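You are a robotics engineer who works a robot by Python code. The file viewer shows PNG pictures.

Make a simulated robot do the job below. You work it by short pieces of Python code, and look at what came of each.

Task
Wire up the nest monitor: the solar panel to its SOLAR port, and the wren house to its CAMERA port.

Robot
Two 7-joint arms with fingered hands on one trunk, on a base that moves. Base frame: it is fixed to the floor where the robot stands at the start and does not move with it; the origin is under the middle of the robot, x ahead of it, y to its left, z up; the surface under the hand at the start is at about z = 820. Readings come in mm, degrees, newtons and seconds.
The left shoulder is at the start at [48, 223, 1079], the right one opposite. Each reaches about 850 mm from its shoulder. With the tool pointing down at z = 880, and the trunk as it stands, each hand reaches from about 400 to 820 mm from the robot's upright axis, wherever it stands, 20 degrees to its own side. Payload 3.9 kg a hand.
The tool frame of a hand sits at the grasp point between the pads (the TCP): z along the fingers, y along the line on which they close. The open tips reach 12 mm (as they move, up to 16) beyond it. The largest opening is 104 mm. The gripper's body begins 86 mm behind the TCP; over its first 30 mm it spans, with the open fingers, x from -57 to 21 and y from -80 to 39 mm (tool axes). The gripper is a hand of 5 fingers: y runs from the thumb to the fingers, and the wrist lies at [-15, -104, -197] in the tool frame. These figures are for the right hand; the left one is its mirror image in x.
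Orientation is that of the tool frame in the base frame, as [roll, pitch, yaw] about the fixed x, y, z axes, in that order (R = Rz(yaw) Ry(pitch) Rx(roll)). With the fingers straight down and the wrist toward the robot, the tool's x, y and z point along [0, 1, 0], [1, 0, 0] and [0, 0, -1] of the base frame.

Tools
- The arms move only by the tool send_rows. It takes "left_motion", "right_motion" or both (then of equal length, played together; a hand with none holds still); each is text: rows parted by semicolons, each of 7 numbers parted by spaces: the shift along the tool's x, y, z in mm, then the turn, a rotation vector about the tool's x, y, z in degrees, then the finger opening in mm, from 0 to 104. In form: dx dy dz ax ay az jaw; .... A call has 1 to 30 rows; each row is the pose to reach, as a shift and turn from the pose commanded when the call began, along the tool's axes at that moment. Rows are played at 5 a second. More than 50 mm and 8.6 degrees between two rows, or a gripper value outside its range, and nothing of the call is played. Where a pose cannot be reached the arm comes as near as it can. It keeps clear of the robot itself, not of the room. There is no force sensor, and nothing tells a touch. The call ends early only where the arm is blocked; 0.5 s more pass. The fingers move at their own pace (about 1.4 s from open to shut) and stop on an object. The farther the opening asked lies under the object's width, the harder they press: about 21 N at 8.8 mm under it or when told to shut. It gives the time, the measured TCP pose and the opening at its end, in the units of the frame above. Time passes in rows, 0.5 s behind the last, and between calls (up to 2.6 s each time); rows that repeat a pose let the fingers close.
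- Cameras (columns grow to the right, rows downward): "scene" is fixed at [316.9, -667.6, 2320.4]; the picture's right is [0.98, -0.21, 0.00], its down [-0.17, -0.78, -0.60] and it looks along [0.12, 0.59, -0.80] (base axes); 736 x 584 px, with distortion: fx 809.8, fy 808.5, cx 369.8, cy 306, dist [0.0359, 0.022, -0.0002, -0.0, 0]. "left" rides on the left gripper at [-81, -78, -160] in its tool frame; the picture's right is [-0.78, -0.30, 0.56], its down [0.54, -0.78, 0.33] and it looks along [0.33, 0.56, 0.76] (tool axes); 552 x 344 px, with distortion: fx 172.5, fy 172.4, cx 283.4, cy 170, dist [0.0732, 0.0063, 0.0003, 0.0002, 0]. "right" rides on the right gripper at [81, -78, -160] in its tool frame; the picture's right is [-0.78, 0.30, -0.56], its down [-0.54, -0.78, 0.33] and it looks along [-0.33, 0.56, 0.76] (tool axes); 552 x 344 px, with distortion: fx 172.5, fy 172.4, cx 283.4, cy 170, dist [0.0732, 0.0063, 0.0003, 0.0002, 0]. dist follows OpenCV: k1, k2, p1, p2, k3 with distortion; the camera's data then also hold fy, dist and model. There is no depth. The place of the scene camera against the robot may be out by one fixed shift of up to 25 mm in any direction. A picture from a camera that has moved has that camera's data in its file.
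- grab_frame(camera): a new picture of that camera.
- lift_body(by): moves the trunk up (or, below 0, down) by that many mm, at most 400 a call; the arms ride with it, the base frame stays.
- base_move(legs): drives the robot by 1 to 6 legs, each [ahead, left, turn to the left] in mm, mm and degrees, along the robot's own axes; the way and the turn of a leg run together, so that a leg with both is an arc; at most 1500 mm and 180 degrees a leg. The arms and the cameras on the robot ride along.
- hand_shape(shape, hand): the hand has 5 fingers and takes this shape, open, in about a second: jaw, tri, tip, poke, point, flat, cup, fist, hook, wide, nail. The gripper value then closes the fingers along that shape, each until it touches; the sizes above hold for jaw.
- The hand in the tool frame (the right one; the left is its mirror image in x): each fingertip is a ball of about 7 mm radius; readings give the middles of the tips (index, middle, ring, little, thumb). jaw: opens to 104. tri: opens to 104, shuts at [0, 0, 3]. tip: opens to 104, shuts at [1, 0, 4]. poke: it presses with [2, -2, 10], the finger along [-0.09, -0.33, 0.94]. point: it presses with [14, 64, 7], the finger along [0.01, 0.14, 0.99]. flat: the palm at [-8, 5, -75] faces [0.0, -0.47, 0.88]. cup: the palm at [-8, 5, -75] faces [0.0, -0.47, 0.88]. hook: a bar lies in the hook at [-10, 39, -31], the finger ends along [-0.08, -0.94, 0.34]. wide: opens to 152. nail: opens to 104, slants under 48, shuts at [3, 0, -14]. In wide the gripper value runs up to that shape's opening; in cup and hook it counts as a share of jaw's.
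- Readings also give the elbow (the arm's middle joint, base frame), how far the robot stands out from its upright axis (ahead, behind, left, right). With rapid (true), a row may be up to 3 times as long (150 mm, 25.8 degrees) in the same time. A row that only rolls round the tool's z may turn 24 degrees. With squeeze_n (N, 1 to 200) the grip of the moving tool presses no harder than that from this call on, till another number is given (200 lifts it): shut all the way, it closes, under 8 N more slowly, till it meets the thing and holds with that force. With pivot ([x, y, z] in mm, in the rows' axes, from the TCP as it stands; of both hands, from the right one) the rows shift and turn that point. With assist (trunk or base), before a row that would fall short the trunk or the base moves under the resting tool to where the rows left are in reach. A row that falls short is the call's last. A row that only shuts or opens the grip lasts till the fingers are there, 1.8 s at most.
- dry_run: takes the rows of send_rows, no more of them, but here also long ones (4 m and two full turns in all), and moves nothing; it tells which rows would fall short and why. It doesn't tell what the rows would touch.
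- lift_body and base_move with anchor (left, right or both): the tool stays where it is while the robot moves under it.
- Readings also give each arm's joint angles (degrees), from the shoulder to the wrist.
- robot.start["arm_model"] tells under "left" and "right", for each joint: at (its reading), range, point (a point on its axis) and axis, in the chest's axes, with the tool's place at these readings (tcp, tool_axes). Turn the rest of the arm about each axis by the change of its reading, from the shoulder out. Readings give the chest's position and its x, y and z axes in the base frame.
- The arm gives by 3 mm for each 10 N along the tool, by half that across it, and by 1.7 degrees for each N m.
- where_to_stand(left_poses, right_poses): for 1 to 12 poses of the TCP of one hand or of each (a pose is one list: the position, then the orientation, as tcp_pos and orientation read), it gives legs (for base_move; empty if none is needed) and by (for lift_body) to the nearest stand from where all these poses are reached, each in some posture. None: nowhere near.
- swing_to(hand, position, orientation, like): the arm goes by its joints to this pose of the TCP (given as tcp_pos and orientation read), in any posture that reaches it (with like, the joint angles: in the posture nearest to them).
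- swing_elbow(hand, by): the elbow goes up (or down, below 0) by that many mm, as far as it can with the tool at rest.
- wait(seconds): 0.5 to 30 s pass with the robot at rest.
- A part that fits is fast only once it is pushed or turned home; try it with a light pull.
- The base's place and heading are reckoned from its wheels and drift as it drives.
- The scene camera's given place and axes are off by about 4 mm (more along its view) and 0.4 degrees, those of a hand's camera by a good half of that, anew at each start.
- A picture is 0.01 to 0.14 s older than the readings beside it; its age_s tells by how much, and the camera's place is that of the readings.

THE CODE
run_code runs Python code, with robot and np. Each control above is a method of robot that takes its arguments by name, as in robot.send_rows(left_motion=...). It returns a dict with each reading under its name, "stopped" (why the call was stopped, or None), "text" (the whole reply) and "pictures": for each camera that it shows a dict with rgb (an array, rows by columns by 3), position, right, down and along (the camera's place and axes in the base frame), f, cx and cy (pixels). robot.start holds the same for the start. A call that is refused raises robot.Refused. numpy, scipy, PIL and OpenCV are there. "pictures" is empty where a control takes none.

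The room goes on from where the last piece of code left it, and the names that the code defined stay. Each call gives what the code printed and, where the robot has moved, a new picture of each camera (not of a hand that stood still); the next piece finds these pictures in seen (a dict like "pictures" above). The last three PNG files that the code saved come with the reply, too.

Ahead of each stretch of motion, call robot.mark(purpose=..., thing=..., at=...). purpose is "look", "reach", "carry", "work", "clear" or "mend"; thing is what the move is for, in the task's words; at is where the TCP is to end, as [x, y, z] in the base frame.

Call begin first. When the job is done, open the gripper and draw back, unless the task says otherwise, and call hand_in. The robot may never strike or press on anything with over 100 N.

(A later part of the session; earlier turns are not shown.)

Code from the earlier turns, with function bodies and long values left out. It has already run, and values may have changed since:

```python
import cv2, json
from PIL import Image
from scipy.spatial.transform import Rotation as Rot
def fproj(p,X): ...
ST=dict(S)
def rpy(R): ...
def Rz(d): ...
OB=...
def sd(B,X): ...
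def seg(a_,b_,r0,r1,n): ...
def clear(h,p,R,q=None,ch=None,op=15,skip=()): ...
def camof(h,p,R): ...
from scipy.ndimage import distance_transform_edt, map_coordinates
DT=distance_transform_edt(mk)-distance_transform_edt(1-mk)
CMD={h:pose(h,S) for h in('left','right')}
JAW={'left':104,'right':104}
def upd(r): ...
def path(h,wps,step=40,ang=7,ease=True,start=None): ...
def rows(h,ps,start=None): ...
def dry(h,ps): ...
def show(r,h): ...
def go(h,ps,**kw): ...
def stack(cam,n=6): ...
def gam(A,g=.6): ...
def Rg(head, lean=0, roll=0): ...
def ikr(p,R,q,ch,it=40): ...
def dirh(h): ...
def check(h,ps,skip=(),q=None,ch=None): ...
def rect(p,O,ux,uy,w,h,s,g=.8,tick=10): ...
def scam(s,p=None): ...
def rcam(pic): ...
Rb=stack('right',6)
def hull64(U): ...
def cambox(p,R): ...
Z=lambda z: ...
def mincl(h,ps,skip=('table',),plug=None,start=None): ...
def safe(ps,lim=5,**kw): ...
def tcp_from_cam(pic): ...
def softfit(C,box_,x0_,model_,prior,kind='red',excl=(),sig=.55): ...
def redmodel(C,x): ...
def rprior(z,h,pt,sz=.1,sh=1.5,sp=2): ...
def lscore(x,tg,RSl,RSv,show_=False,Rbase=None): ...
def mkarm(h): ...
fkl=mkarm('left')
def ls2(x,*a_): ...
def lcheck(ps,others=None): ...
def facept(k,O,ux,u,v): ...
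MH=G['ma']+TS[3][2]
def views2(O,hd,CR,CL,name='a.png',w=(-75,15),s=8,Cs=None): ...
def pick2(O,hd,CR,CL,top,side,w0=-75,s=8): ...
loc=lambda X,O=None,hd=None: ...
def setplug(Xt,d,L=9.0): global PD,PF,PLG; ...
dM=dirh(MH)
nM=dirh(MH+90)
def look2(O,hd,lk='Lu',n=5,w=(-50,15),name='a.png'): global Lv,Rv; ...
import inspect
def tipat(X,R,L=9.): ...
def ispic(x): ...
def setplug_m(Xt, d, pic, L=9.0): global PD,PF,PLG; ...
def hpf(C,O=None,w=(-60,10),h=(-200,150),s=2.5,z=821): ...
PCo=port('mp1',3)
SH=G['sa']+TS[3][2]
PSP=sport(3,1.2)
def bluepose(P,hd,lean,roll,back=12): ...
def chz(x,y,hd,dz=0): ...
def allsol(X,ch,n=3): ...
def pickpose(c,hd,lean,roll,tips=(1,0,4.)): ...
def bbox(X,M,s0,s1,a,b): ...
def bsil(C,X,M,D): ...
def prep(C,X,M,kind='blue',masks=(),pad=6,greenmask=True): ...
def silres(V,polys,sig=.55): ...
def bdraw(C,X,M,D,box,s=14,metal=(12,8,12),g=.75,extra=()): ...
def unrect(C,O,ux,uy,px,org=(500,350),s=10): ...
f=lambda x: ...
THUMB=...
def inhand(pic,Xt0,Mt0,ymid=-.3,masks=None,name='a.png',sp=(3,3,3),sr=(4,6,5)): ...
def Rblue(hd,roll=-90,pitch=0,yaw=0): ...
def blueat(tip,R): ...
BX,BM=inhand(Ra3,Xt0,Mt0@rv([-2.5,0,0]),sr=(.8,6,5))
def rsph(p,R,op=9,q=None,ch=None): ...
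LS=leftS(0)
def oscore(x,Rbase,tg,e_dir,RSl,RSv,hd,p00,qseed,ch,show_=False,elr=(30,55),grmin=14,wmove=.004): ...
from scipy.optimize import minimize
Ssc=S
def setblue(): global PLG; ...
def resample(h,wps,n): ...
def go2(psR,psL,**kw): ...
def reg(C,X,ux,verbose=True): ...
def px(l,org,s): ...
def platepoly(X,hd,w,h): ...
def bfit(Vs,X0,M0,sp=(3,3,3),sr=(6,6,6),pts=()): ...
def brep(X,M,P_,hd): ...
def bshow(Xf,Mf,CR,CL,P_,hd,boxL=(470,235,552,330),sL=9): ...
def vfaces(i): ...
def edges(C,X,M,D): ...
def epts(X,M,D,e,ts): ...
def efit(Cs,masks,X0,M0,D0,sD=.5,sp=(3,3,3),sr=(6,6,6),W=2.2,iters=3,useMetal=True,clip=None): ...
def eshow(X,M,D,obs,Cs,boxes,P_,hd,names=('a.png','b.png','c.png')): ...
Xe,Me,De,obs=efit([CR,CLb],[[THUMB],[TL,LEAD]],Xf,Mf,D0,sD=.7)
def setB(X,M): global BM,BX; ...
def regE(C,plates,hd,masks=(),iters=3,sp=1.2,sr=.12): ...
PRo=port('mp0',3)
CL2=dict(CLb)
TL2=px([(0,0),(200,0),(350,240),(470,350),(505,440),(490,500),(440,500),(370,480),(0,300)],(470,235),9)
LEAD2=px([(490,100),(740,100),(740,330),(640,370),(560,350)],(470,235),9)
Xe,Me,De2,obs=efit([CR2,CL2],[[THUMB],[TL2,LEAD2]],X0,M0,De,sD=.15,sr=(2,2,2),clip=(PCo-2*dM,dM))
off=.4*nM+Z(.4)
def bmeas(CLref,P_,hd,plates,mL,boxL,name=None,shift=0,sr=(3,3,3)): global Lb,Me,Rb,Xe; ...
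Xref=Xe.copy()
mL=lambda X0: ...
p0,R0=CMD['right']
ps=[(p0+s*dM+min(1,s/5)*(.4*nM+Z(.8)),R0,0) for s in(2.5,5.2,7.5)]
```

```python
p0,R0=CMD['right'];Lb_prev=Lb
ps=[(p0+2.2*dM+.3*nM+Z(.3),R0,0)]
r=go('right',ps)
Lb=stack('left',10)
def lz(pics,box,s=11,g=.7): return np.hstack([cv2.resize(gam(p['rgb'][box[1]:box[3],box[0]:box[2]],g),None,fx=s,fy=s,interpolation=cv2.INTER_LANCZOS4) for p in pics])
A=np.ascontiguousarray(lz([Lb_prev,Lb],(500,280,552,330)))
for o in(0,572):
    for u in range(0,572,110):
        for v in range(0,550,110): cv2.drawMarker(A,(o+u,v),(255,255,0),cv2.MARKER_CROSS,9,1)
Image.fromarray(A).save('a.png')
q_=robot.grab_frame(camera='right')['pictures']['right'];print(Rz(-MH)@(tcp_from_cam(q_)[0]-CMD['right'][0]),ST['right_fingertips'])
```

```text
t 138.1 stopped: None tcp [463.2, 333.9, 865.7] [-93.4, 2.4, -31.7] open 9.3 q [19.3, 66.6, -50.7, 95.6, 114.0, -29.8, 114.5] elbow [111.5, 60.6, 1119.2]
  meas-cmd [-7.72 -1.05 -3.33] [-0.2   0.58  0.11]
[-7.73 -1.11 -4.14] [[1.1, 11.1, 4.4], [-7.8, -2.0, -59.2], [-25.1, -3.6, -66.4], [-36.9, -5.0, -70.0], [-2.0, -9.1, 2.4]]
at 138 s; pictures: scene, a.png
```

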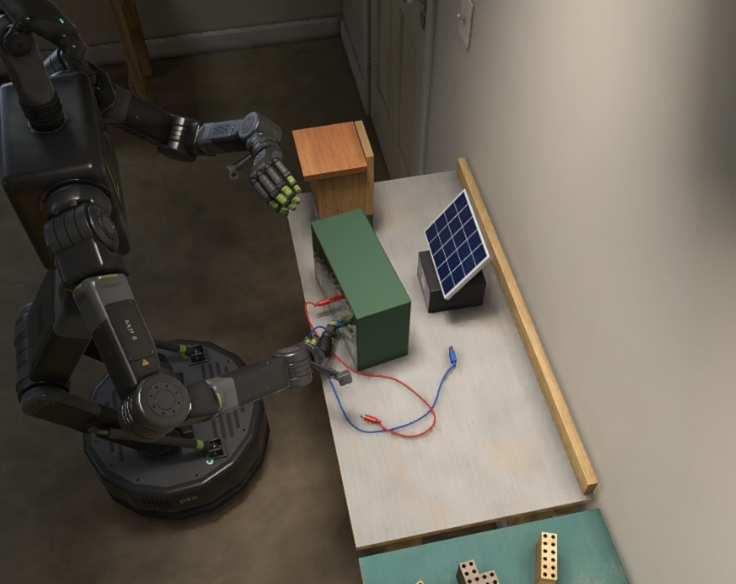

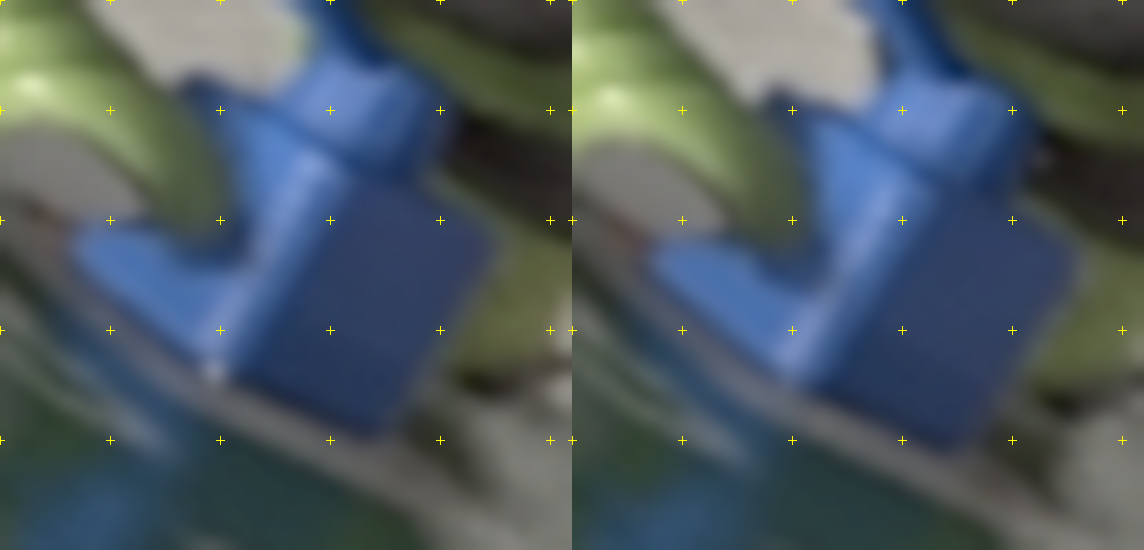

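```python
p0,R0=CMD['right'];Lb_prev=Lb
v=-10.8*dM-1.3*nM+Z(-3.2)
robot.mark(purpose='work',thing='blue plug in the CAMERA port, light pull check',at=[float(a) for a in p0+v])
ps=[(p0+v*s,R0,0) for s in(.45,.82,1)]
r=go('right',ps)
Lb=stack('left',10)
A=np.ascontiguousarray(lz([Lb_prev,Lb],(500,280,552,330)))
for o in(0,572):
    for u in range(0,572,110):
        for v in range(0,550,110): cv2.drawMarker(A,(o+u,v),(255,255,0),cv2.MARKER_CROSS,9,1)
Image.fromarray(A).save('a.png')
q_=robot.grab_frame(camera='right')['pictures']['right'];print(Rz(-MH)@(tcp_from_cam(q_)[0]-CMD['right'][0]),ST['right_fingertips'])
S2=stack('scene',10);d=np.abs(S2['rgb'].astype(int)-Ssc['rgb']).max(2);Image.fromarray(np.clip(d*4,0,255).astype(np.uint8)[100:520,260:560]).resize((900,1260)).save('b.png')
```

```text
t 139.4 stopped: None tcp [460.1, 332.8, 865.6] [-93.0, 2.1, -31.8] open 6.0 q [17.6, 67.2, -50.0, 96.3, 115.0, -28.5, 113.1] elbow [108.4, 60.6, 1123.2]
  meas-cmd [-0.38  0.89 -0.23] [-0.01  0.11 -0.01]
[-0.13 -0.35 -0.97] [[1.2, 10.5, 3.4], [-7.8, -2.0, -59.2], [-25.1, -3.6, -66.4], [-36.9, -5.0, -70.0], [-1.5, -10.8, 3.1]]
at 140 s; pictures: scene, right, a.png, b.png
```

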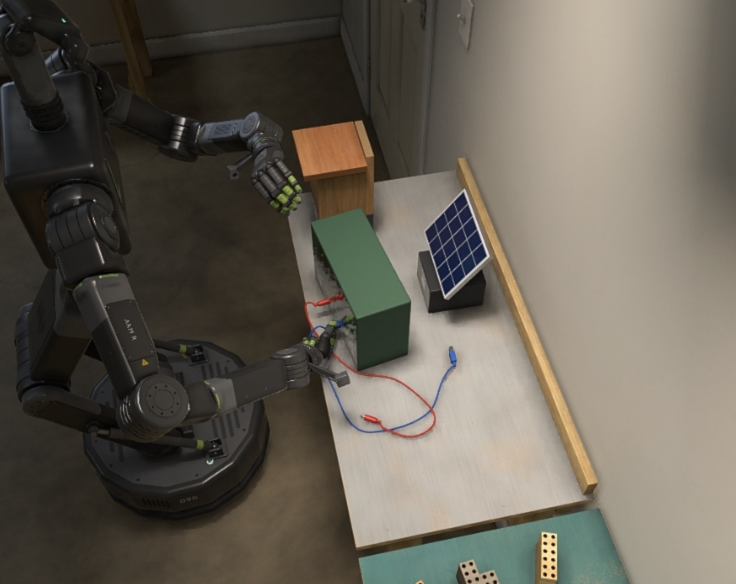

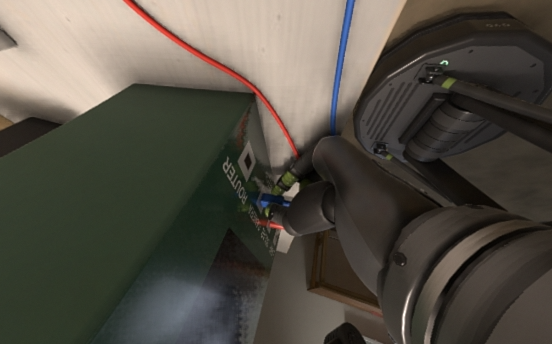

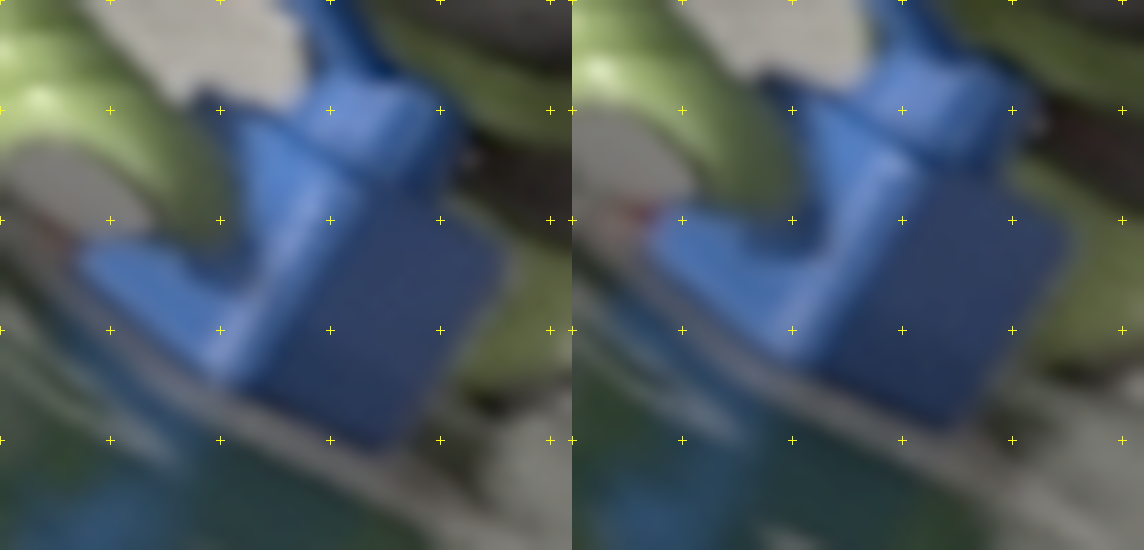

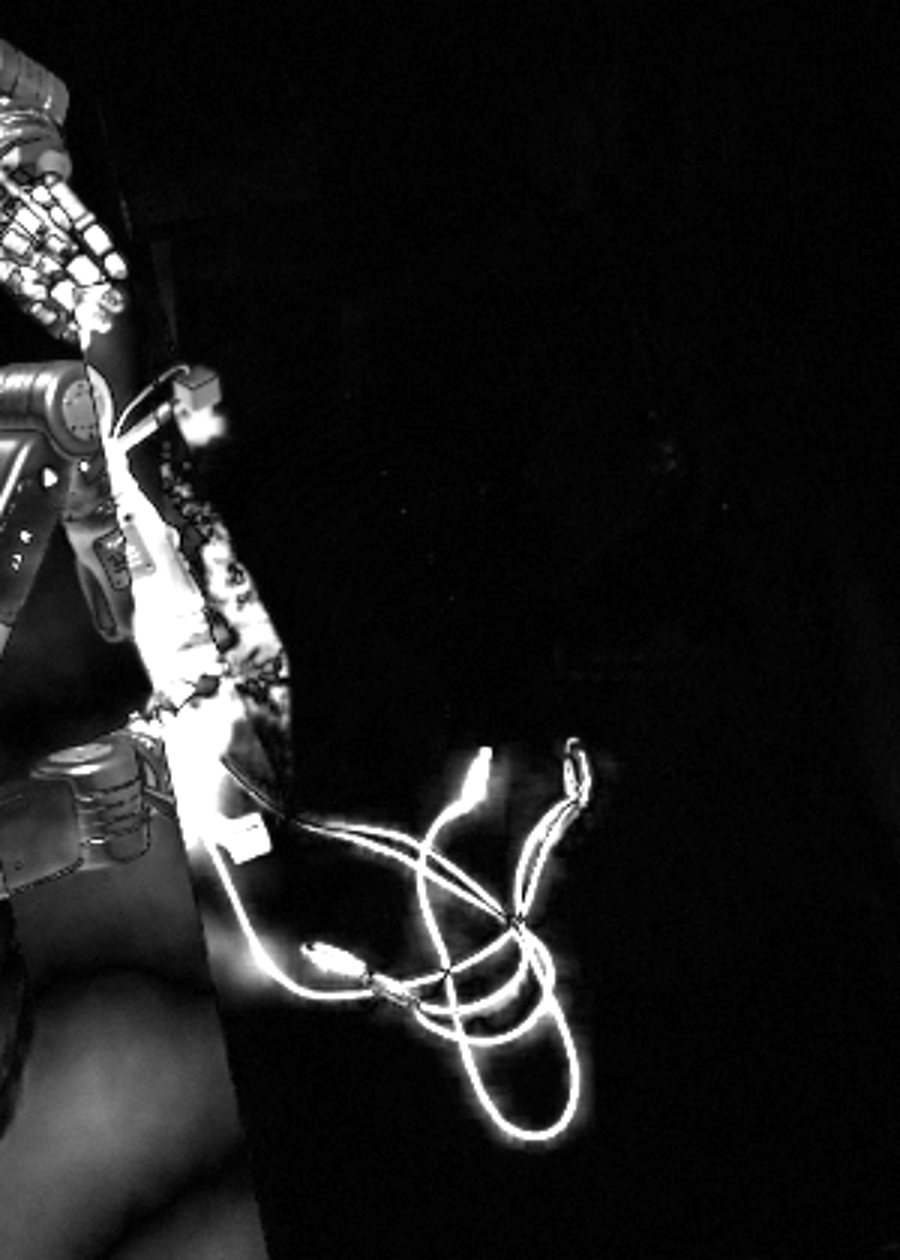

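```python
p0,R0=CMD['right'];Lb_prev=Lb
r=go('right',[(p0-2.5*dM+Z(-.3),R0,0)])
Lb=stack('left',10)
A=np.ascontiguousarray(lz([Lb_prev,Lb],(500,280,552,330)))
Image.fromarray(A).save('a.png')
q_=robot.grab_frame(camera='right')['pictures']['right'];print(Rz(-MH)@(tcp_from_cam(q_)[0]-CMD['right'][0]),ST['right_fingertips'])
S2=stack('scene',16);CS=scam(3,S2)
O=np.array([600,150,823.]);
im=rect(CS,O,[0,-1,0],[1,0,0],(-280,140),(-220,160),2.7,g=.9,tick=50);Image.fromarray(im).save('b.png')
```

```text
t 140.5 stopped: None tcp [460.2, 332.1, 865.2] [-92.9, 2.0, -32.1] open 4.5 q [17.3, 67.4, -49.9, 96.7, 115.2, -28.1, 113.0] elbow [106.2, 59.0, 1123.5]
  meas-cmd [ 2.19  0.6  -0.33] [ 0.02 -0.03 -0.31]
[ 1.13  0.02 -0.84] [[1.6, 9.8, 4.2], [-7.8, -2.0, -59.2], [-25.1, -3.6, -66.4], [-36.9, -5.0, -70.0], [0.9, -10.6, 2.8]]
at 141 s; pictures: scene, a.png, b.png
```

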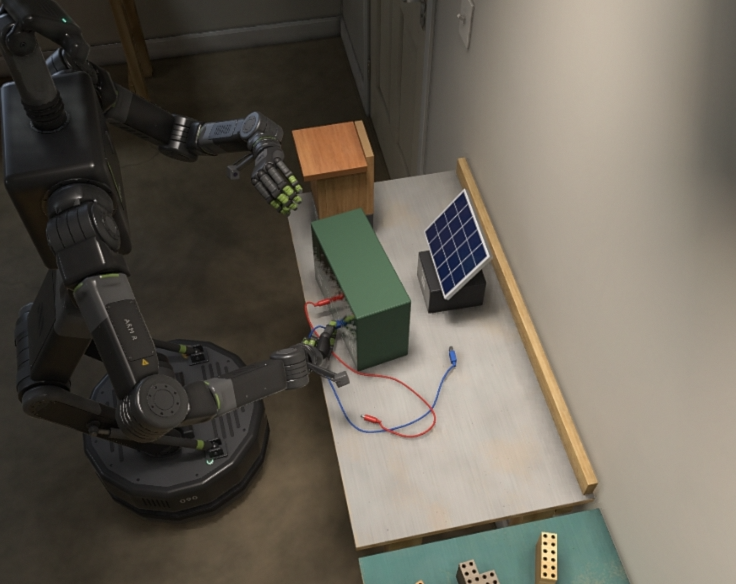

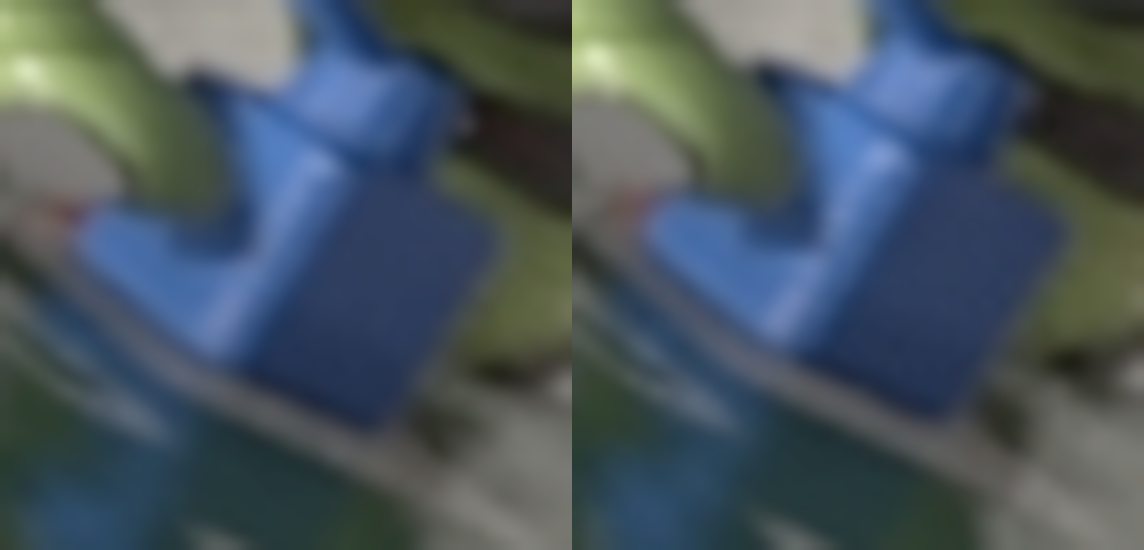

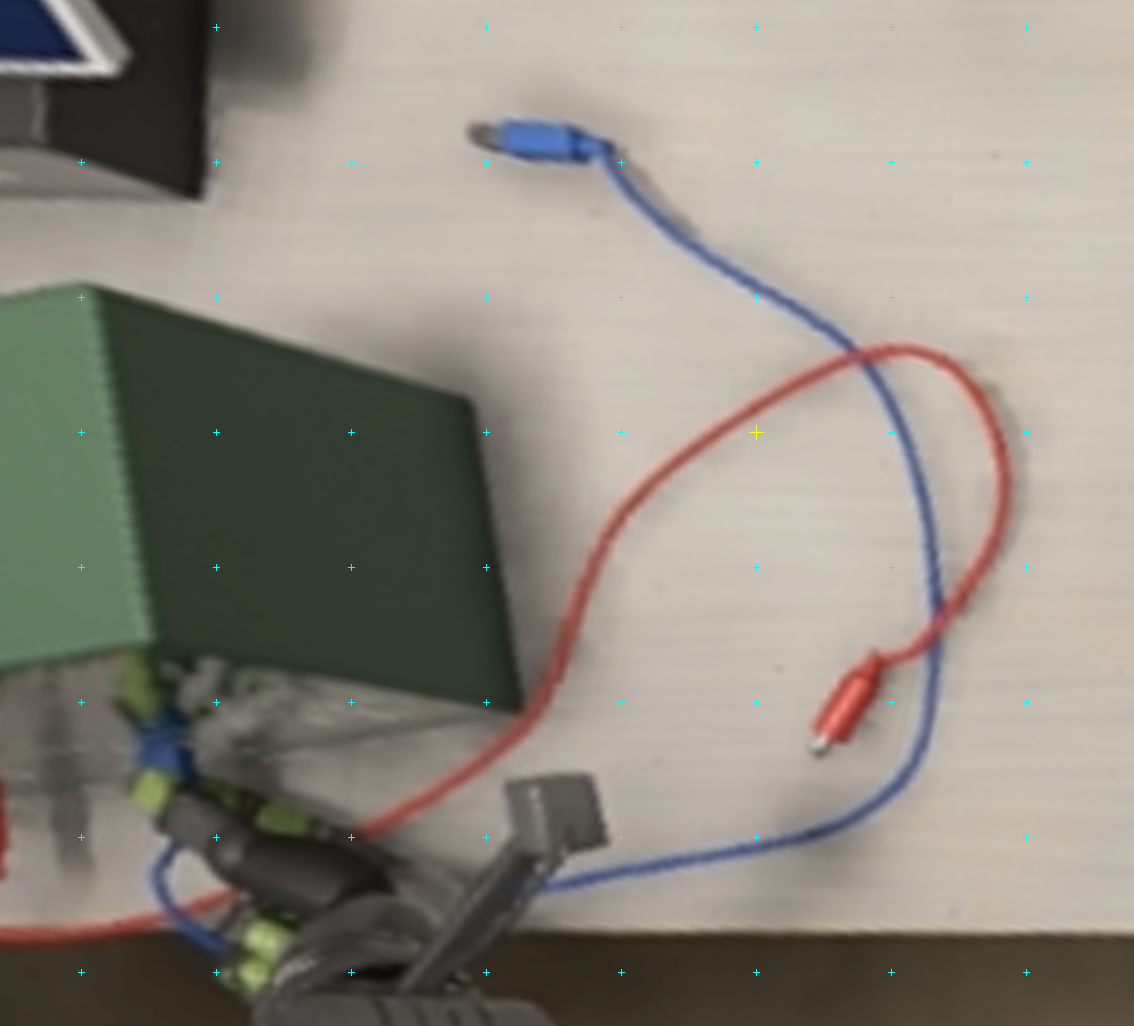

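```python
NAIL=True
dS,nS=dirh(SH),dirh(SH+90)
def solpose(depth,g=16.5,lean=0,roll=-5):
    R=Rg(SH,lean,roll);return PSP+(depth-9-g)*dS-R@np.array([4,0,-7.]),R
PR=pickpose([503,114,828],147,0,0,(2.7,0,-14.5))
for st in [(12,570,4),(100,610,4),(100,660,4),(105,700,0),(110,660,-8),(110,620,12)]:
    print(st,'pick',allsol(PR,chz(*st,0)),'solar',allsol(solpose(9),chz(*st,0)),allsol(solpose(-3),chz(*st,0)))
for dp in(-3,9):
    for lean,roll in((0,-5),(0,0),(1,-3),(3,-3)):
        X=solpose(dp,16.5,lean,roll);print(dp,lean,roll,clear('right',*X,op=8,skip=('table',)),cambox(*X))
```

```text
(12, 570, 4) pick [(30, [52, 61, -76, 50, 131, -55, -89])] solar [] []
(100, 610, 4) pick [(45, [7, 62, -13, 65, 104, -66, -84])] solar [(25, [83, 16, -117, 57, 78, -86, 141])] [(23, [83, 18, -117, 61, 78, -86, 144])]
(100, 660, 4) pick [(30, [33, 71, -57, 50, 134, -62, -100])] solar [(25, [83, 23, -118, 60, 77, -84, 139])] [(23, [84, 24, -118, 64, 76, -84, 141])]
(105, 700, 0) pick [(6, [59, 60, -100, 26, 158, -70, -114])] solar [(24, [83, 22, -118, 57, 75, -82, 134])] [(22, [84, 24, -118, 62, 75, -82, 136])]
(110, 660, -8) pick [(17, [61, 54, -90, 37, 140, -65, -104])] solar [(21, [84, 3, -126, 43, 85, -79, 129])] [(21, [85, 5, -126, 49, 85, -79, 133])]
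(110, 620, 12) pick [(41, [-25, 68, 9, 69, 117, -60, -89])] solar [(23, [85, 31, -119, 72, 77, -86, 149])] [(20, [86, 33, -119, 76, 77, -86, 152])]
-3 0 -5 {'mon': (4, 33), 'sbase': (15, 5), 'panel': (25, 49)} {'panel': 20.8}
-3 0 0 {'mon': (5, 33), 'sbase': (15, 5), 'wren': (34, 54), 'roof': (28, 54), 'panel': (21, 49)} {'panel': 17.5}
-3 1 -3 {'mon': (3, 33), 'sbase': (16, 5), 'roof': (35, 54), 'panel': (26, 49)} {'panel': 22.6}
-3 3 -3 {'mon': (1, 33), 'sbase': (17, 5), 'roof': (32, 54), 'panel': (32, 49)} {'panel': 28.6}
9 0 -5 {'mon': (16, 33), 'sbase': (3, 5), 'panel': (15, 49)} {'panel': 11.0}
9 0 0 {'mon': (17, 33), 'sbase': (3, 5), 'wren': (38, 54), 'roof': (34, 54), 'panel': (11, 49)} {'panel': 7.7}
9 1 -3 {'mon': (15, 33), 'sbase': (4, 5), 'panel': (16, 49)} {'panel': 12.8}
9 3 -3 {'mon': (13, 33), 'sbase': (5, 5), 'roof': (37, 54), 'panel': (22, 49)} {'panel': 18.8}
at 141 s; pictures: none, as the robot has not moved
```

```python
import time
stand=(100,620,4);ch=chz(*stand,0)
Xs=solpose(-3,16.5,0,-4);qs,_=ikr(*Xs,[83,18,-117,61,78,-86,144],ch)
RS=rsph(*Xs,op=8,q=qs,ch=ch);RSl=np.vstack([RS,rsph(*solpose(9),op=8)])
tg=np.array([PSP,PSP-8*dS,PSP-45*dS,PSP+Z(13),PSP-Z(13),PSP+15*nS,PSP-15*nS])
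def oscore2(x,Rbase,tg,e_dir,RSl,RSv,hd,p00,qs_,ch,show_=False,elr=(0,30),grmin=9,wmove=.002,rescap=1.0):
    q=x;p,R,J,_=fkl(q,ch);cm=camof('left',p,R)
    uv=fproj(cm,tg);uc=np.clip(uv,[0,0],[551,343]);d=map_coordinates(DT,[uc[:,1],uc[:,0]],order=1)-np.minimum(300,np.linalg.norm(uv-uc,axis=1))
    ang=np.degrees(np.arccos(np.clip((tg[0]-cm['position'])@cm['along']/np.linalg.norm(tg[0]-cm['position']),-1,1)))
    u=fproj(cm,np.array([tg[0],tg[0]+e_dir,tg[0]+dirh(hd)]));a_,b_=u[1]-u[0],u[2]-u[0];res=abs(a_[0]*b_[1]-a_[1]*b_[0])/(np.linalg.norm(b_)+1e-9)
    X=np.vstack([np.c_[p+LS[:,:3]@R.T,LS[:,3]],seg(J[5],J[3],48,58,6)[1:],seg(J[3],J[1],58,60,3)]);cl=min((sd(Bx,X[:,:3])-X[:,3]).min() for Bx in OB.values())
    cr=(np.linalg.norm(X[:,None,:3]-RSl[None,:,:3],axis=2)-X[:,3,None]-RSl[None,:,3]).min()
    cb=(sd((ch[0]+ch[1]@[10,0,-250],ch[1],np.array([110,150,400.])),X[:-3,:3])-X[:-3,3]).min()
    oc=99
    for t in tg[:2]:
        v=cm['position']-t;L=np.linalg.norm(v);v/=L;w=RSv[:,:3]-t;s_=np.clip(w@v,0,L);oc=min(oc,(np.linalg.norm(w-s_[:,None]*v,axis=1)-RSv[:,3]).min())
    v=cm['position']-tg[1];ray=tg[1]+v*np.linspace(.12,1,14)[:,None];ob=min(sd(Bx,ray).min() for Bx in OB.values())
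    v=cm['position']-tg[0];el=np.degrees(np.arcsin(v[2]/np.linalg.norm(v)));gr=np.degrees(np.arcsin(-(v@dirh(hd))/np.linalg.norm(v)))
    mg=np.minimum(q-RGL[:,0],RGL[:,1]-q).min();mv=np.abs(q-qs_).sum()
    if show_: print(p.round(),rpy(R).round(),'cam',cm['position'].round(),'res',round(res,2),'vis',round(d.min()),'cl',round(cl),round(cr),round(cb),'occ',round(oc),round(ob),'el',round(el),'graze',round(gr),q.round(),round(mg),round(mv))
    return -10*min(res,rescap)*(ang<66)+max(0,ang-60)*.5+np.mean(np.maximum(0,14-d))*.25+max(0,30-cl)*.4+max(0,50-cr)*.3+max(0,50-cb)*.3+max(0,2-oc)+max(0,3-ob)*.5+max(0,elr[0]-el,el-elr[1])*.15+max(0,grmin-gr)*.5+max(0,12-mg)*.4+max(0,25-q[3])*.3+wmove*mv
RGL=np.array(robot.start['arm_model']['left']['range']);print(RGL.tolist())
qL=np.array(ST['left_joint angles']);args=(None,tg,Z(1),RSl,RS,SH,None,qL,ch)
t0=time.time();cand=[]
rng=np.random.default_rng(1)
for k in range(4000):
    q=np.array([rng.uniform(40,130),rng.uniform(-15,70),rng.uniform(-140,20),rng.uniform(20,100),rng.uniform(-150,150),rng.uniform(-105,105),rng.uniform(-165,165)])
    p,R,J,_=fkl(q,ch);c=p+R@[-81,-78,-160]
    if 540<c[0]<700 and 520<c[1]<900 and c[2]<1200: cand.append((oscore2(q,*args),q))
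cand.sort(key=lambda a:a[0]);print(len(cand),time.time()-t0)
sol=[]
for f_,q in cand[:8]:
    for it in range(2):
        o=minimize(oscore2,q,args=args,method='Nelder-Mead',options=dict(maxfev=700,initial_simplex=q+np.vstack([np.zeros(7),np.eye(7)*10])));q=o.x
    sol.append((o.fun,q));print(round(o.fun,2),end=' ');oscore2(q,*args,True)
print(time.time()-t0)
```

```text
[[-66.0, 170.0], [-23.0, 147.0], [-147.0, 147.0], [2.0, 144.0], [-164.0, 164.0], [-115.0, 115.0], [-172.0, 172.0]]
261 1.2739014625549316
-9.71 [ 666.  696. 1200.] [105. -83.  36.] cam [ 585.  851. 1115.] res 1.0 vis 14 cl 93 169 149 occ 11 3 el 29 graze 12 [  45.   10.   -7.   84.   98.  -75. -135.] 33 147
-9.22 [ 598.  779. 1107.] [-16. -60. 144.] cam [605. 918. 971.] res 1.0 vis 14 cl 30 212 205 occ 13 19 el 12 graze 10 [ 38.  33. -31.  70. -29.  83. -24.] 32 388
-9.24 [556. 841. 782.] [-108.   23. -170.] cam [560. 971. 926.] res 1.0 vis 14 cl 33 374 265 occ 12 3 el 6 graze 14 [  62.   50. -112.   80.  -42.   10. -110.] 35 379
-8.94 [601. 847. 767.] [-129.   54.  154.] cam [560. 951. 926.] res 1.0 vis 14 cl 40 384 244 occ 12 3 el 6 graze 14 [  56.   41. -109.   60.   28.   22.  142.] 30 531
-8.89 [686. 891. 739.] [-156.  -23.  -26.] cam [560. 960. 871.] res 1.0 vis 14 cl 30 328 196 occ 13 3 el 1 graze 14 [ 63.  19. -98.  28. -59.  45.  50.] 26 555
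-8.84 [601. 900. 798.] [-162.   -4.  -50.] cam [560. 985. 968.] res 1.0 vis 14 cl 37 302 196 occ 12 3 el 10 graze 13 [  53.   23.  -53.   49. -111.   90.   51.] 25 582
-7.14 [732. 750. 863.] [161.  13.  53.] cam [ 602.  783. 1004.] res 0.82 vis 13 cl 30 222 222 occ 11 3 el 20 graze 13 [  80.   19. -128.   48.   26.   20.   88.] 19 510
-9.27 [ 552.  826. 1134.] [-16. -61. 144.] cam [560. 966. 999.] res 1.0 vis 14 cl 84 273 265 occ 11 3 el 13 graze 14 [ 39.  50. -44.  80. -12.  80. -30.] 35 364
25.686279296875
at 141 s; pictures: none, as the robot has not moved
```

```python
exec(inspect.getsource(oscore2).replace('max(0,3-ob)*.5','max(0,obm-ob)*.5').replace('rescap=1.0)','rescap=1.0,obm=3)').replace("np.linspace(.12,1,14)","np.linspace(.25,1,22)").replace('max(0,30-cl)','max(0,45-cl)'))
args=(None,tg,Z(1),RSl,RS,SH,None,qL,ch,False,(0,18),8,.004,1.05,13)
sol2=[]
for q in [sol[0][1],sol[0][1]+[0,10,0,-10,0,-10,10],sol[1][1],np.array([45,25,-30,70,110,-90,-140.])]:
    for it in range(3):
        o=minimize(oscore2,q,args=args,method='Nelder-Mead',options=dict(maxfev=700,initial_simplex=q+np.vstack([np.zeros(7),np.eye(7)*8])));q=o.x
    sol2.append((o.fun,q));print(round(o.fun,2),end=' ');oscore2(q,*args[:9],True)
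print(OB['wren'],OB['roof'])
```

```text
-9.71 [ 696.  750. 1124.] [ 87. -68.  54.] cam [ 601.  882. 1017.] res 1.06 vis 14 cl 45 189 172 occ 12 13 el 18 graze 11 [  43.   20.  -18.   66.  128.  -68. -153.] 19 199
-9.6 [ 724.  742. 1104.] [100. -56.  43.] cam [ 605.  864. 1010.] res 1.04 vis 14 cl 50 183 132 occ 12 14 el 18 graze 11 [  45.    4.    6.   58.  102.  -79. -139.] 27 204
-8.96 [ 607.  803. 1086.] [  1. -62. 133.] cam [592. 931. 940.] res 1.05 vis 14 cl 45 232 205 occ 13 13 el 8 graze 11 [ 36.  34. -32.  66. -23.  83. -23.] 32 385
-9.73 [ 693.  761. 1128.] [ 87. -68.  54.] cam [ 597.  892. 1021.] res 1.05 vis 14 cl 54 200 156 occ 12 13 el 18 graze 11 [  41.   16.   -8.   67.  118.  -74. -149.] 23 194
(array([548.85, 670.65, 954.37]), array([[ 1.  , -0.01,  0.  ],
       [ 0.01,  1.  ,  0.  ],
       [ 0.  ,  0.  ,  1.  ]]), array([ 64.69,  59.24, 133.43])) (array([ 523.48,  671.62, 1063.  ]), array([[ 1.  , -0.01,  0.  ],
       [ 0.01,  1.  ,  0.  ],
       [ 0.  ,  0.  ,  1.  ]]), array([72.5, 75. ,  9. ]))
at 141 s; pictures: none, as the robot has not moved
```

```python
NAIL=False
p0,R0=CMD['right']
n0=p0+1.8*dM+Z(.5)
psA=[(n0,R0,19),(n0,R0,22),(n0-9*nM-1*dM+Z(1),R0,22),(n0-24*nM-5*dM+Z(3),R0,22),(n0-38*nM-14*dM+Z(22),R0,24)]
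print(safe(psA,lim=5))
st=(psA[-1][0],R0)
Rpk=Rg(147,0,0);ppre=np.array([505,114,878.])
J0=JAW['right'];JAW['right']=24
psR=path('right',[([437,250,925],Rg(28,36,-70),30),([460,175,940],Rg(80,20,-32),50),(ppre,Rpk,90)],step=42,ang=8,start=st);JAW['right']=J0
print(len(psR));mincl('right',psA+psR);check('right',(psA+psR)[::3],skip=('table',))
qo=sol2[3][1];chS=chz(*stand,0);pO,RO,_,_=fkl(qo,chS)
bx,by,bh=ST['robot x, y, heading'];Mb=Rz(bh-stand[2]);pO0=np.array([bx,by,0])+Mb@(pO-[stand[0],stand[1],0]);RO0=Mb@RO;print(pO0)
pL,RL=CMD['left']
sl=lambda t:Rot.from_rotvec(Rot.from_matrix(RO0@RL.T).as_rotvec()*t).as_matrix()@RL
psL=resample('left',[([425,590,1160],sl(.4),0),([520,690,1160],sl(.78),0),(pO0,RO0,0)],len(psR))
print(lcheck(psL))
for t in(.33,.66,1): 
    X=pO0+(pO-pO0)*t+LS[:,:3]@RO.T;print(t,{k:round(float((sd(Bx,X)-LS[:,3]).min())) for k,Bx in OB.items() if k in('wren','roof','wall')})
```

```text
clearances {'mon': (11, 1), 'ik': (0, 0)} end q [ 13.  73. -44.  97. 125. -31. 105.]
True
25
clearances {'mon': (11, 1), 'ik': (0, 0)} end q [ 36.  61. -35.  61. 103. -69. -73.]
[459.79 331.8  866.03] 19 [ 18.  67. -50.  97. 115. -28. 114.] 0.0 278 {'mon': (12, 8)}
[458.76 307.3  869.03] 22 [ 15.  69. -47.  95. 121. -31. 107.] 0.0 290 {'mon': (16, 8)}
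[443.74 274.5  906.23] 26 [ 15.  77. -44.  97. 122. -39.  99.] 0.0 313 {'mon': (38, 8)}
[437.16 244.45 926.77] 31 [ 22.  78. -42.  94. 114. -53.  86.] 0.0 328 {}
[441.73 218.85 933.97] 37 [ 29.  74. -41.  88. 105. -66.  68.] 0.0 330 {}
[450.4  195.79 938.47] 43 [ 36.  71. -41.  84.  95. -74.  49.] 0.0 325 {}
[460.14 174.71 940.  ] 50 [ 41.  69. -42.  83.  87. -77.  31.] 0.0 321 {}
[470.73 155.07 933.26] 59 [ 39.  69. -40.  81.  90. -71.   4.] 0.0 321 {}
[483.61 136.87 915.57] 71 [ 36.  67. -38.  75.  95. -67. -26.] 0.0 318 {}
[498.38 120.34 890.13] 84 [ 35.  63. -35.  66. 101. -67. -59.] 0.0 308 {}
[ 605.31  709.93 1128.19]
{'mon': (117, 0), 'wren': (25, 24), 'roof': (35, 24), 'ik': (0, 0)} [  42.   18.  -11.   67.  121.  -72. -150.]
every row is in reach
left fingertips at the last pose, as now bent (base frame): [[607.0, 705.0, 1120.0], [612.0, 710.0, 1137.0], [612.0, 716.0, 1153.0], [604.0, 726.0, 1169.0], [600.0, 704.0, 1130.0
True
0.33 {'wren': 31, 'roof': 40, 'wall': 222}
0.66 {'wren': 37, 'roof': 46, 'wall': 193}
1 {'wren': 54, 'roof': 60, 'wall': 163}
at 141 s; pictures: scene
```

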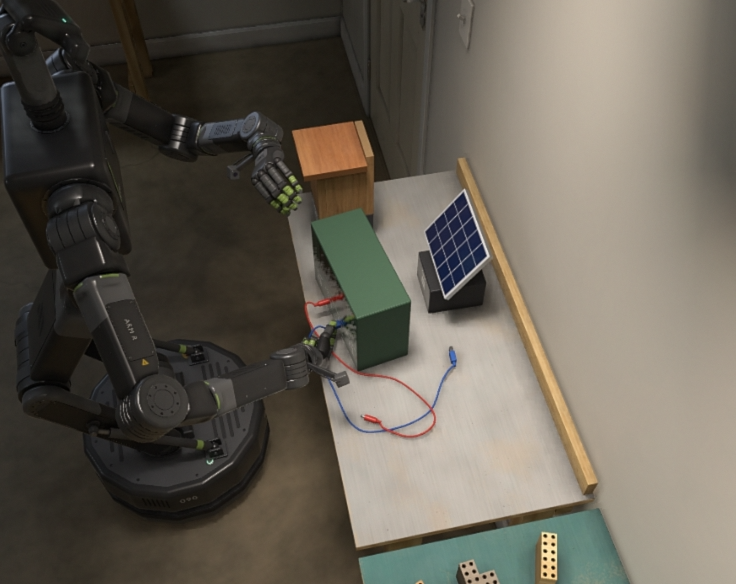

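```python
robot.mark(purpose='clear',thing='blue plug in the CAMERA port',at=[float(v) for v in psA[-1][0]])
r=go('right',psA)
Lb_prev=Lb;Lb=stack('left',8);Image.fromarray(lz([Lb_prev,Lb],(470,230,552,340),s=7)).save('a.png')
```

```text
t 142.5 stopped: None tcp [452.4, 292.3, 887.9] [-93.0, 2.0, -31.8] open 24.6 q [12.7, 73.0, -43.9, 96.8, 124.4, -31.9, 105.6] elbow [93.2, 45.1, 1151.1]
  meas-cmd [ 0.24  0.28 -0.13] [-0.07  0.03 -0.01]
at 142 s; pictures: scene, right, a.png
```

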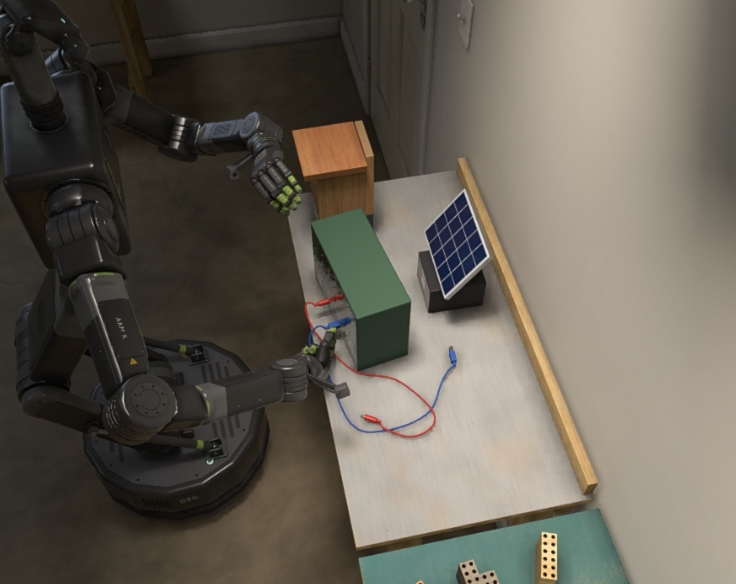

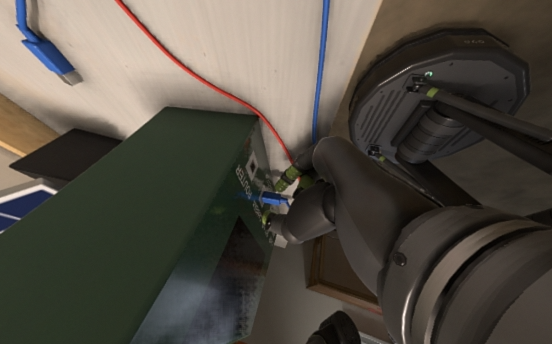

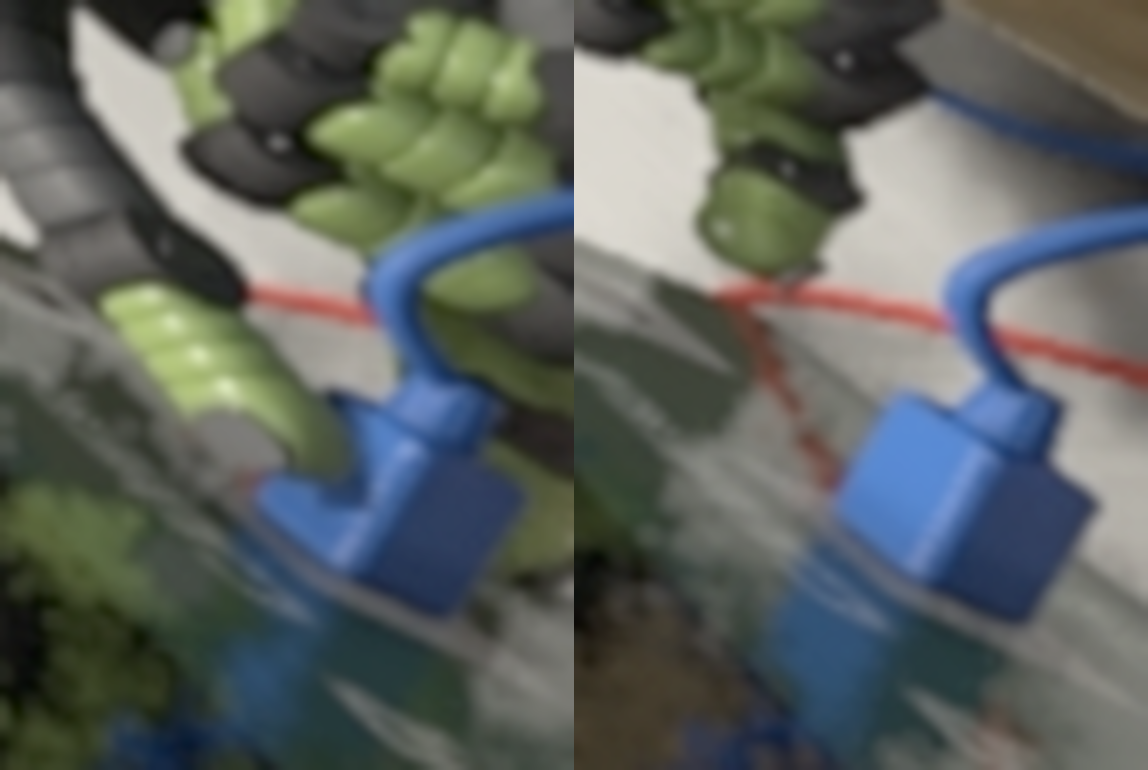

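```python
psR=path('right',[([437,250,925],Rg(28,36,-70),30),([460,175,940],Rg(80,20,-32),50),(ppre,Rpk,90)],step=42,ang=8.3)
print(len(psR))
if safe(psR,lim=10):
    robot.mark(purpose='reach',thing='free red plug of the solar cable',at=[503,114,815])
    r=go('right',psR)
    r=upd(robot.hand_shape(shape='nail',hand='right'));NAIL=True;JAW['right']=r['right_opening'];show(r,'right')
    Rr1=stack('right',10);C=rcam(Rr1);print(tcp_from_cam(Rr1)[0]-CMD['right'][0])
    Image.fromarray(rect(C,np.array([500,116,826.8]),dirh(147),dirh(237),(-60,40),(-45,45),9,g=.8)).save('a.png')
```

```text
24
clearances {'mon': (27, 0), 'ik': (0, 0)} end q [ 36.  60. -35.  60. 102. -69. -73.]
right hand would fall short: row 24 (row 24: joint 5, 7 at its end (1 is at the shoulder); short by 1.0 mm and 84.0 degrees; another posture of the arm reaches the last pose; with assist the robot looks for a place from which the rows are in reach)
right fingertips at the last pose, as now bent (base frame): [[517.0, 131.0, 873.0], [511.0, 106.0, 924.0], [523.0, 95.0, 932.0], [532.0, 88.0, 939.0], [495.0, 98.0, 874.0]]
NOT MOVING
at 142 s; pictures: scene
```

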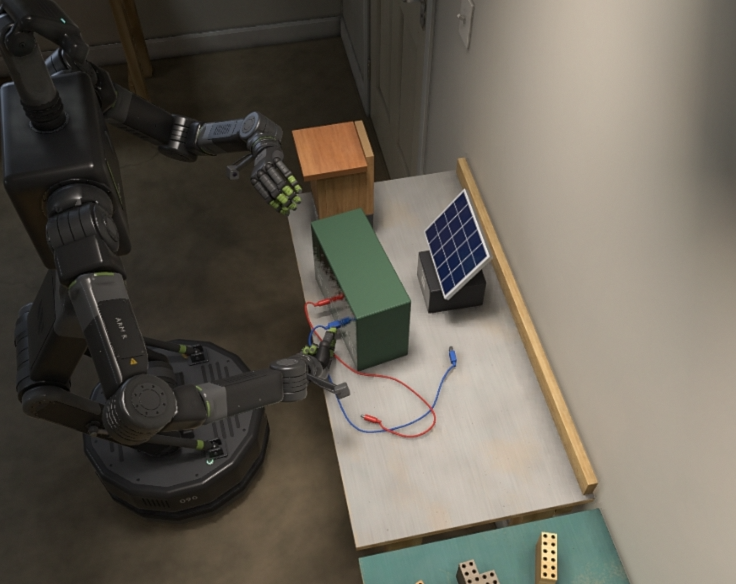

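```python
print(rows('right',psR).split(';')[-4:])
```

```text
[' 121.39 -10.26 -120.25 -10.52 -115.68 -114.62 79.08', ' 129.17 -0.94 -121.70 -7.62 -119.62 -121.79 83.83', ' 135.82 7.41 -122.68 -4.94 -122.83 -127.94 88.00', ' 138.96 11.45 -123.06 3.59 123.59 130.12 90.00']
at 142 s; pictures: none, as the robot has not moved
```

```python
def rows(h,ps,start=None):
    p0,Ra=start or CMD[h];out=[];prev=np.zeros(3)
    for p,R,j in ps:
        v=np.degrees(Rot.from_matrix(Ra.T@R).as_rotvec());m=np.linalg.norm(v)
        if m>1e-6:
            alt=v*(m-360)/m
            if np.linalg.norm(alt-prev)<np.linalg.norm(v-prev): v=alt
        prev=v;out.append(' '.join('%.2f'%a for a in np.r_[Ra.T@(p-p0),v,j]))
    return '; '.join(out)
if safe(psR,lim=10):
    robot.mark(purpose='reach',thing='free red plug of the solar cable',at=[503,114,815])
    r=go('right',psR)
    r=upd(robot.hand_shape(shape='nail',hand='right'));NAIL=True;JAW['right']=r['right_opening'];show(r,'right')
    Rr1=stack('right',10);C=rcam(Rr1);print(tcp_from_cam(Rr1)[0]-CMD['right'][0])
    Image.fromarray(rect(C,np.array([500,116,826.8]),dirh(147),dirh(237),(-60,40),(-45,45),9,g=.8)).save('a.png')
```

```text
clearances {'mon': (27, 0), 'ik': (0, 0)} end q [ 36.  60. -35.  60. 102. -69. -73.]
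t 148.2 stopped: None tcp [505.3, 114.7, 876.2] [-180.0, -0.1, 146.9] open 90.7 q [36.5, 60.7, -35.4, 59.9, 103.0, -68.6, -73.5] elbow [166.5, 76.2, 1126.5]
  meas-cmd [ 0.3  0.7 -1.8] [ 0.05  0.08 -0.1 ]
t 149.1 stopped: None tcp [505.0, 113.5, 877.8] [-180.0, -0.1, 146.9] open 98.4 q [36.5, 60.8, -35.4, 59.9, 103.0, -68.7, -73.5] elbow [166.5, 76.2, 1126.5]
  meas-cmd [ 0.  -0.5 -0.2] [ 0.05  0.08 -0.1 ]
[ 1.46 -0.17 -0.96]
at 149 s; pictures: scene, right, a.png
```

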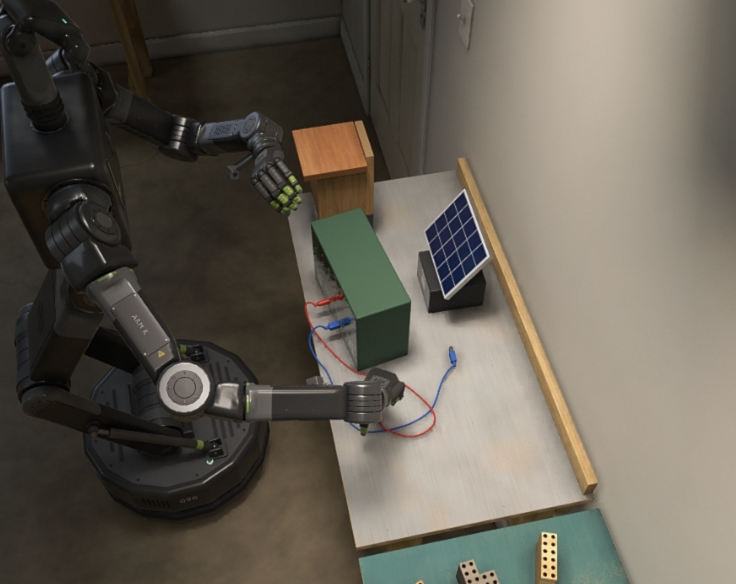

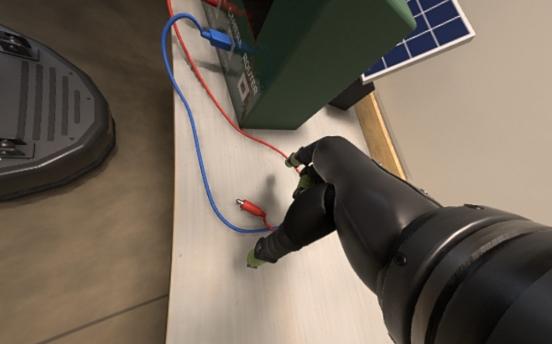

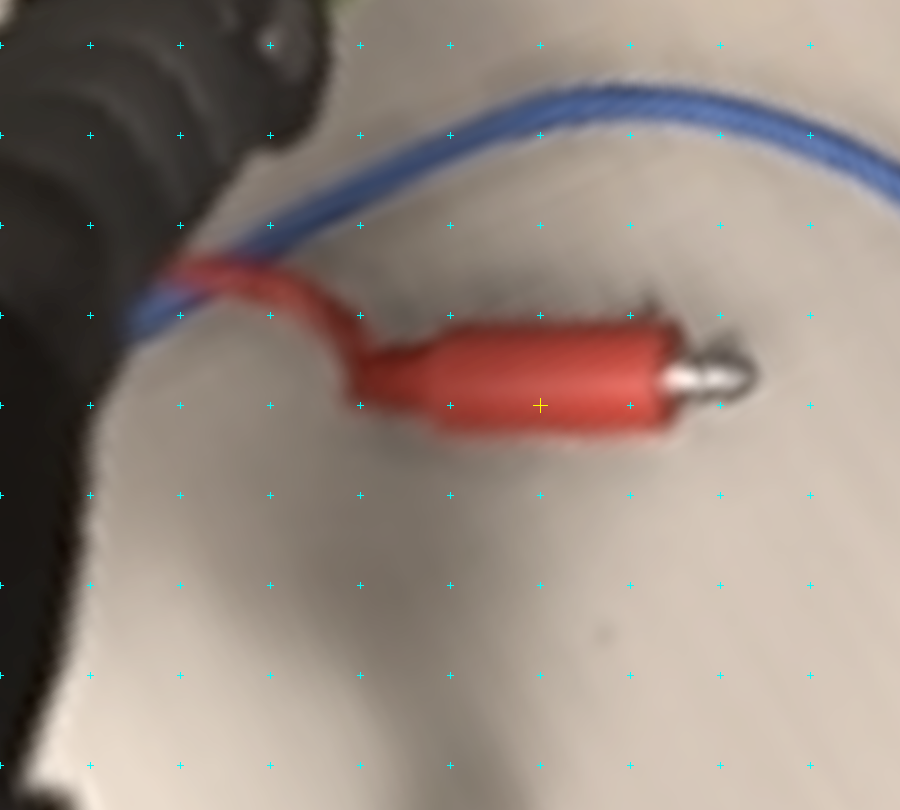

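```python
Xr=np.array([500,116,826.8])+15*dirh(147)+3*dirh(237);uv=fproj(C,np.array([Xr+2*dirh(147),Xr-34*dirh(147)]));bx_=(int(uv[:,0].min()-9),int(uv[:,1].min()-9),int(uv[:,0].max()+3),int(uv[:,1].max()+7))
xr=softfit(C,bx_,np.r_[Xr,147.3,0,6,24.5],redmodel,rprior(826.8,147.3,0,sh=4,sp=.5));print(xr,Xr)
hd=xr[3];Rpk=Rg(hd,0,0);cR=xr[:3]-17.3*dirh(hd)-np.array([1.46,-.17,0])*.6
pG=cR-Rpk@np.array([3.2,-.4,0]);pG[2]=813.4
ps=path('right',[(pG+Z(22),Rpk,22),(pG,Rpk,21)],step=11,ang=7)
for i,(p,R,j) in enumerate(ps): ps[i]=(p,R,max(21,98-17*(i+1)))
print([(p.round(1).tolist(),j) for p,R,j in ps])
if safe(ps,lim=5):
    robot.mark(purpose='reach',thing='free red plug of the solar cable',at=[float(v) for v in pG])
    r=go('right',ps);print(r['right_fingertips'])
    Rr2=stack('right',8);C=rcam(Rr2);print(tcp_from_cam(Rr2)[0]-CMD['right'][0])
    Image.fromarray(rect(C,np.array([cR[0],cR[1],826.8]),dirh(hd),dirh(hd+90),(-50,40),(-35,35),10,g=.8)).save('a.png')
```

```text
[486.9  120.89 826.81 146.76  -0.16   6.05  24.68] [485.79 121.65 826.8 ]
[([504.7, 113.2, 872.8], 81), ([504.2, 112.0, 863.4], 64), ([503.7, 111.0, 853.9], 47), ([503.5, 110.3, 844.4], 30), ([503.4, 110.1, 834.9], 21), ([503.4, 110.1, 825.3], 21), ([503.4, 110.1, 817.2], 21), ([503.4, 110.1, 813.4], 21)]
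clearances {'ik': (0, 0)} end q [ 35.  55. -36.  50. 103. -66. -82.]
t 151.2 stopped: None tcp [503.3, 109.1, 814.0] [-179.9, 0.0, 146.8] open 21.7 q [35.2, 54.2, -35.0, 48.7, 102.3, -66.5, -82.8] elbow [181.6, 101.9, 1097.6]
  meas-cmd [-0.09 -0.99  0.6 ] [-0.08  0.05  0.04]
[[3.0, 15.8, -15.9], [-9.3, -4.3, -47.8], [-24.6, -6.9, -55.4], [-36.3, -7.7, -62.8], [2.1, -18.8, -16.1]]
[-0.22 -0.78 -0.23]
at 151 s; pictures: scene, right, a.png
```

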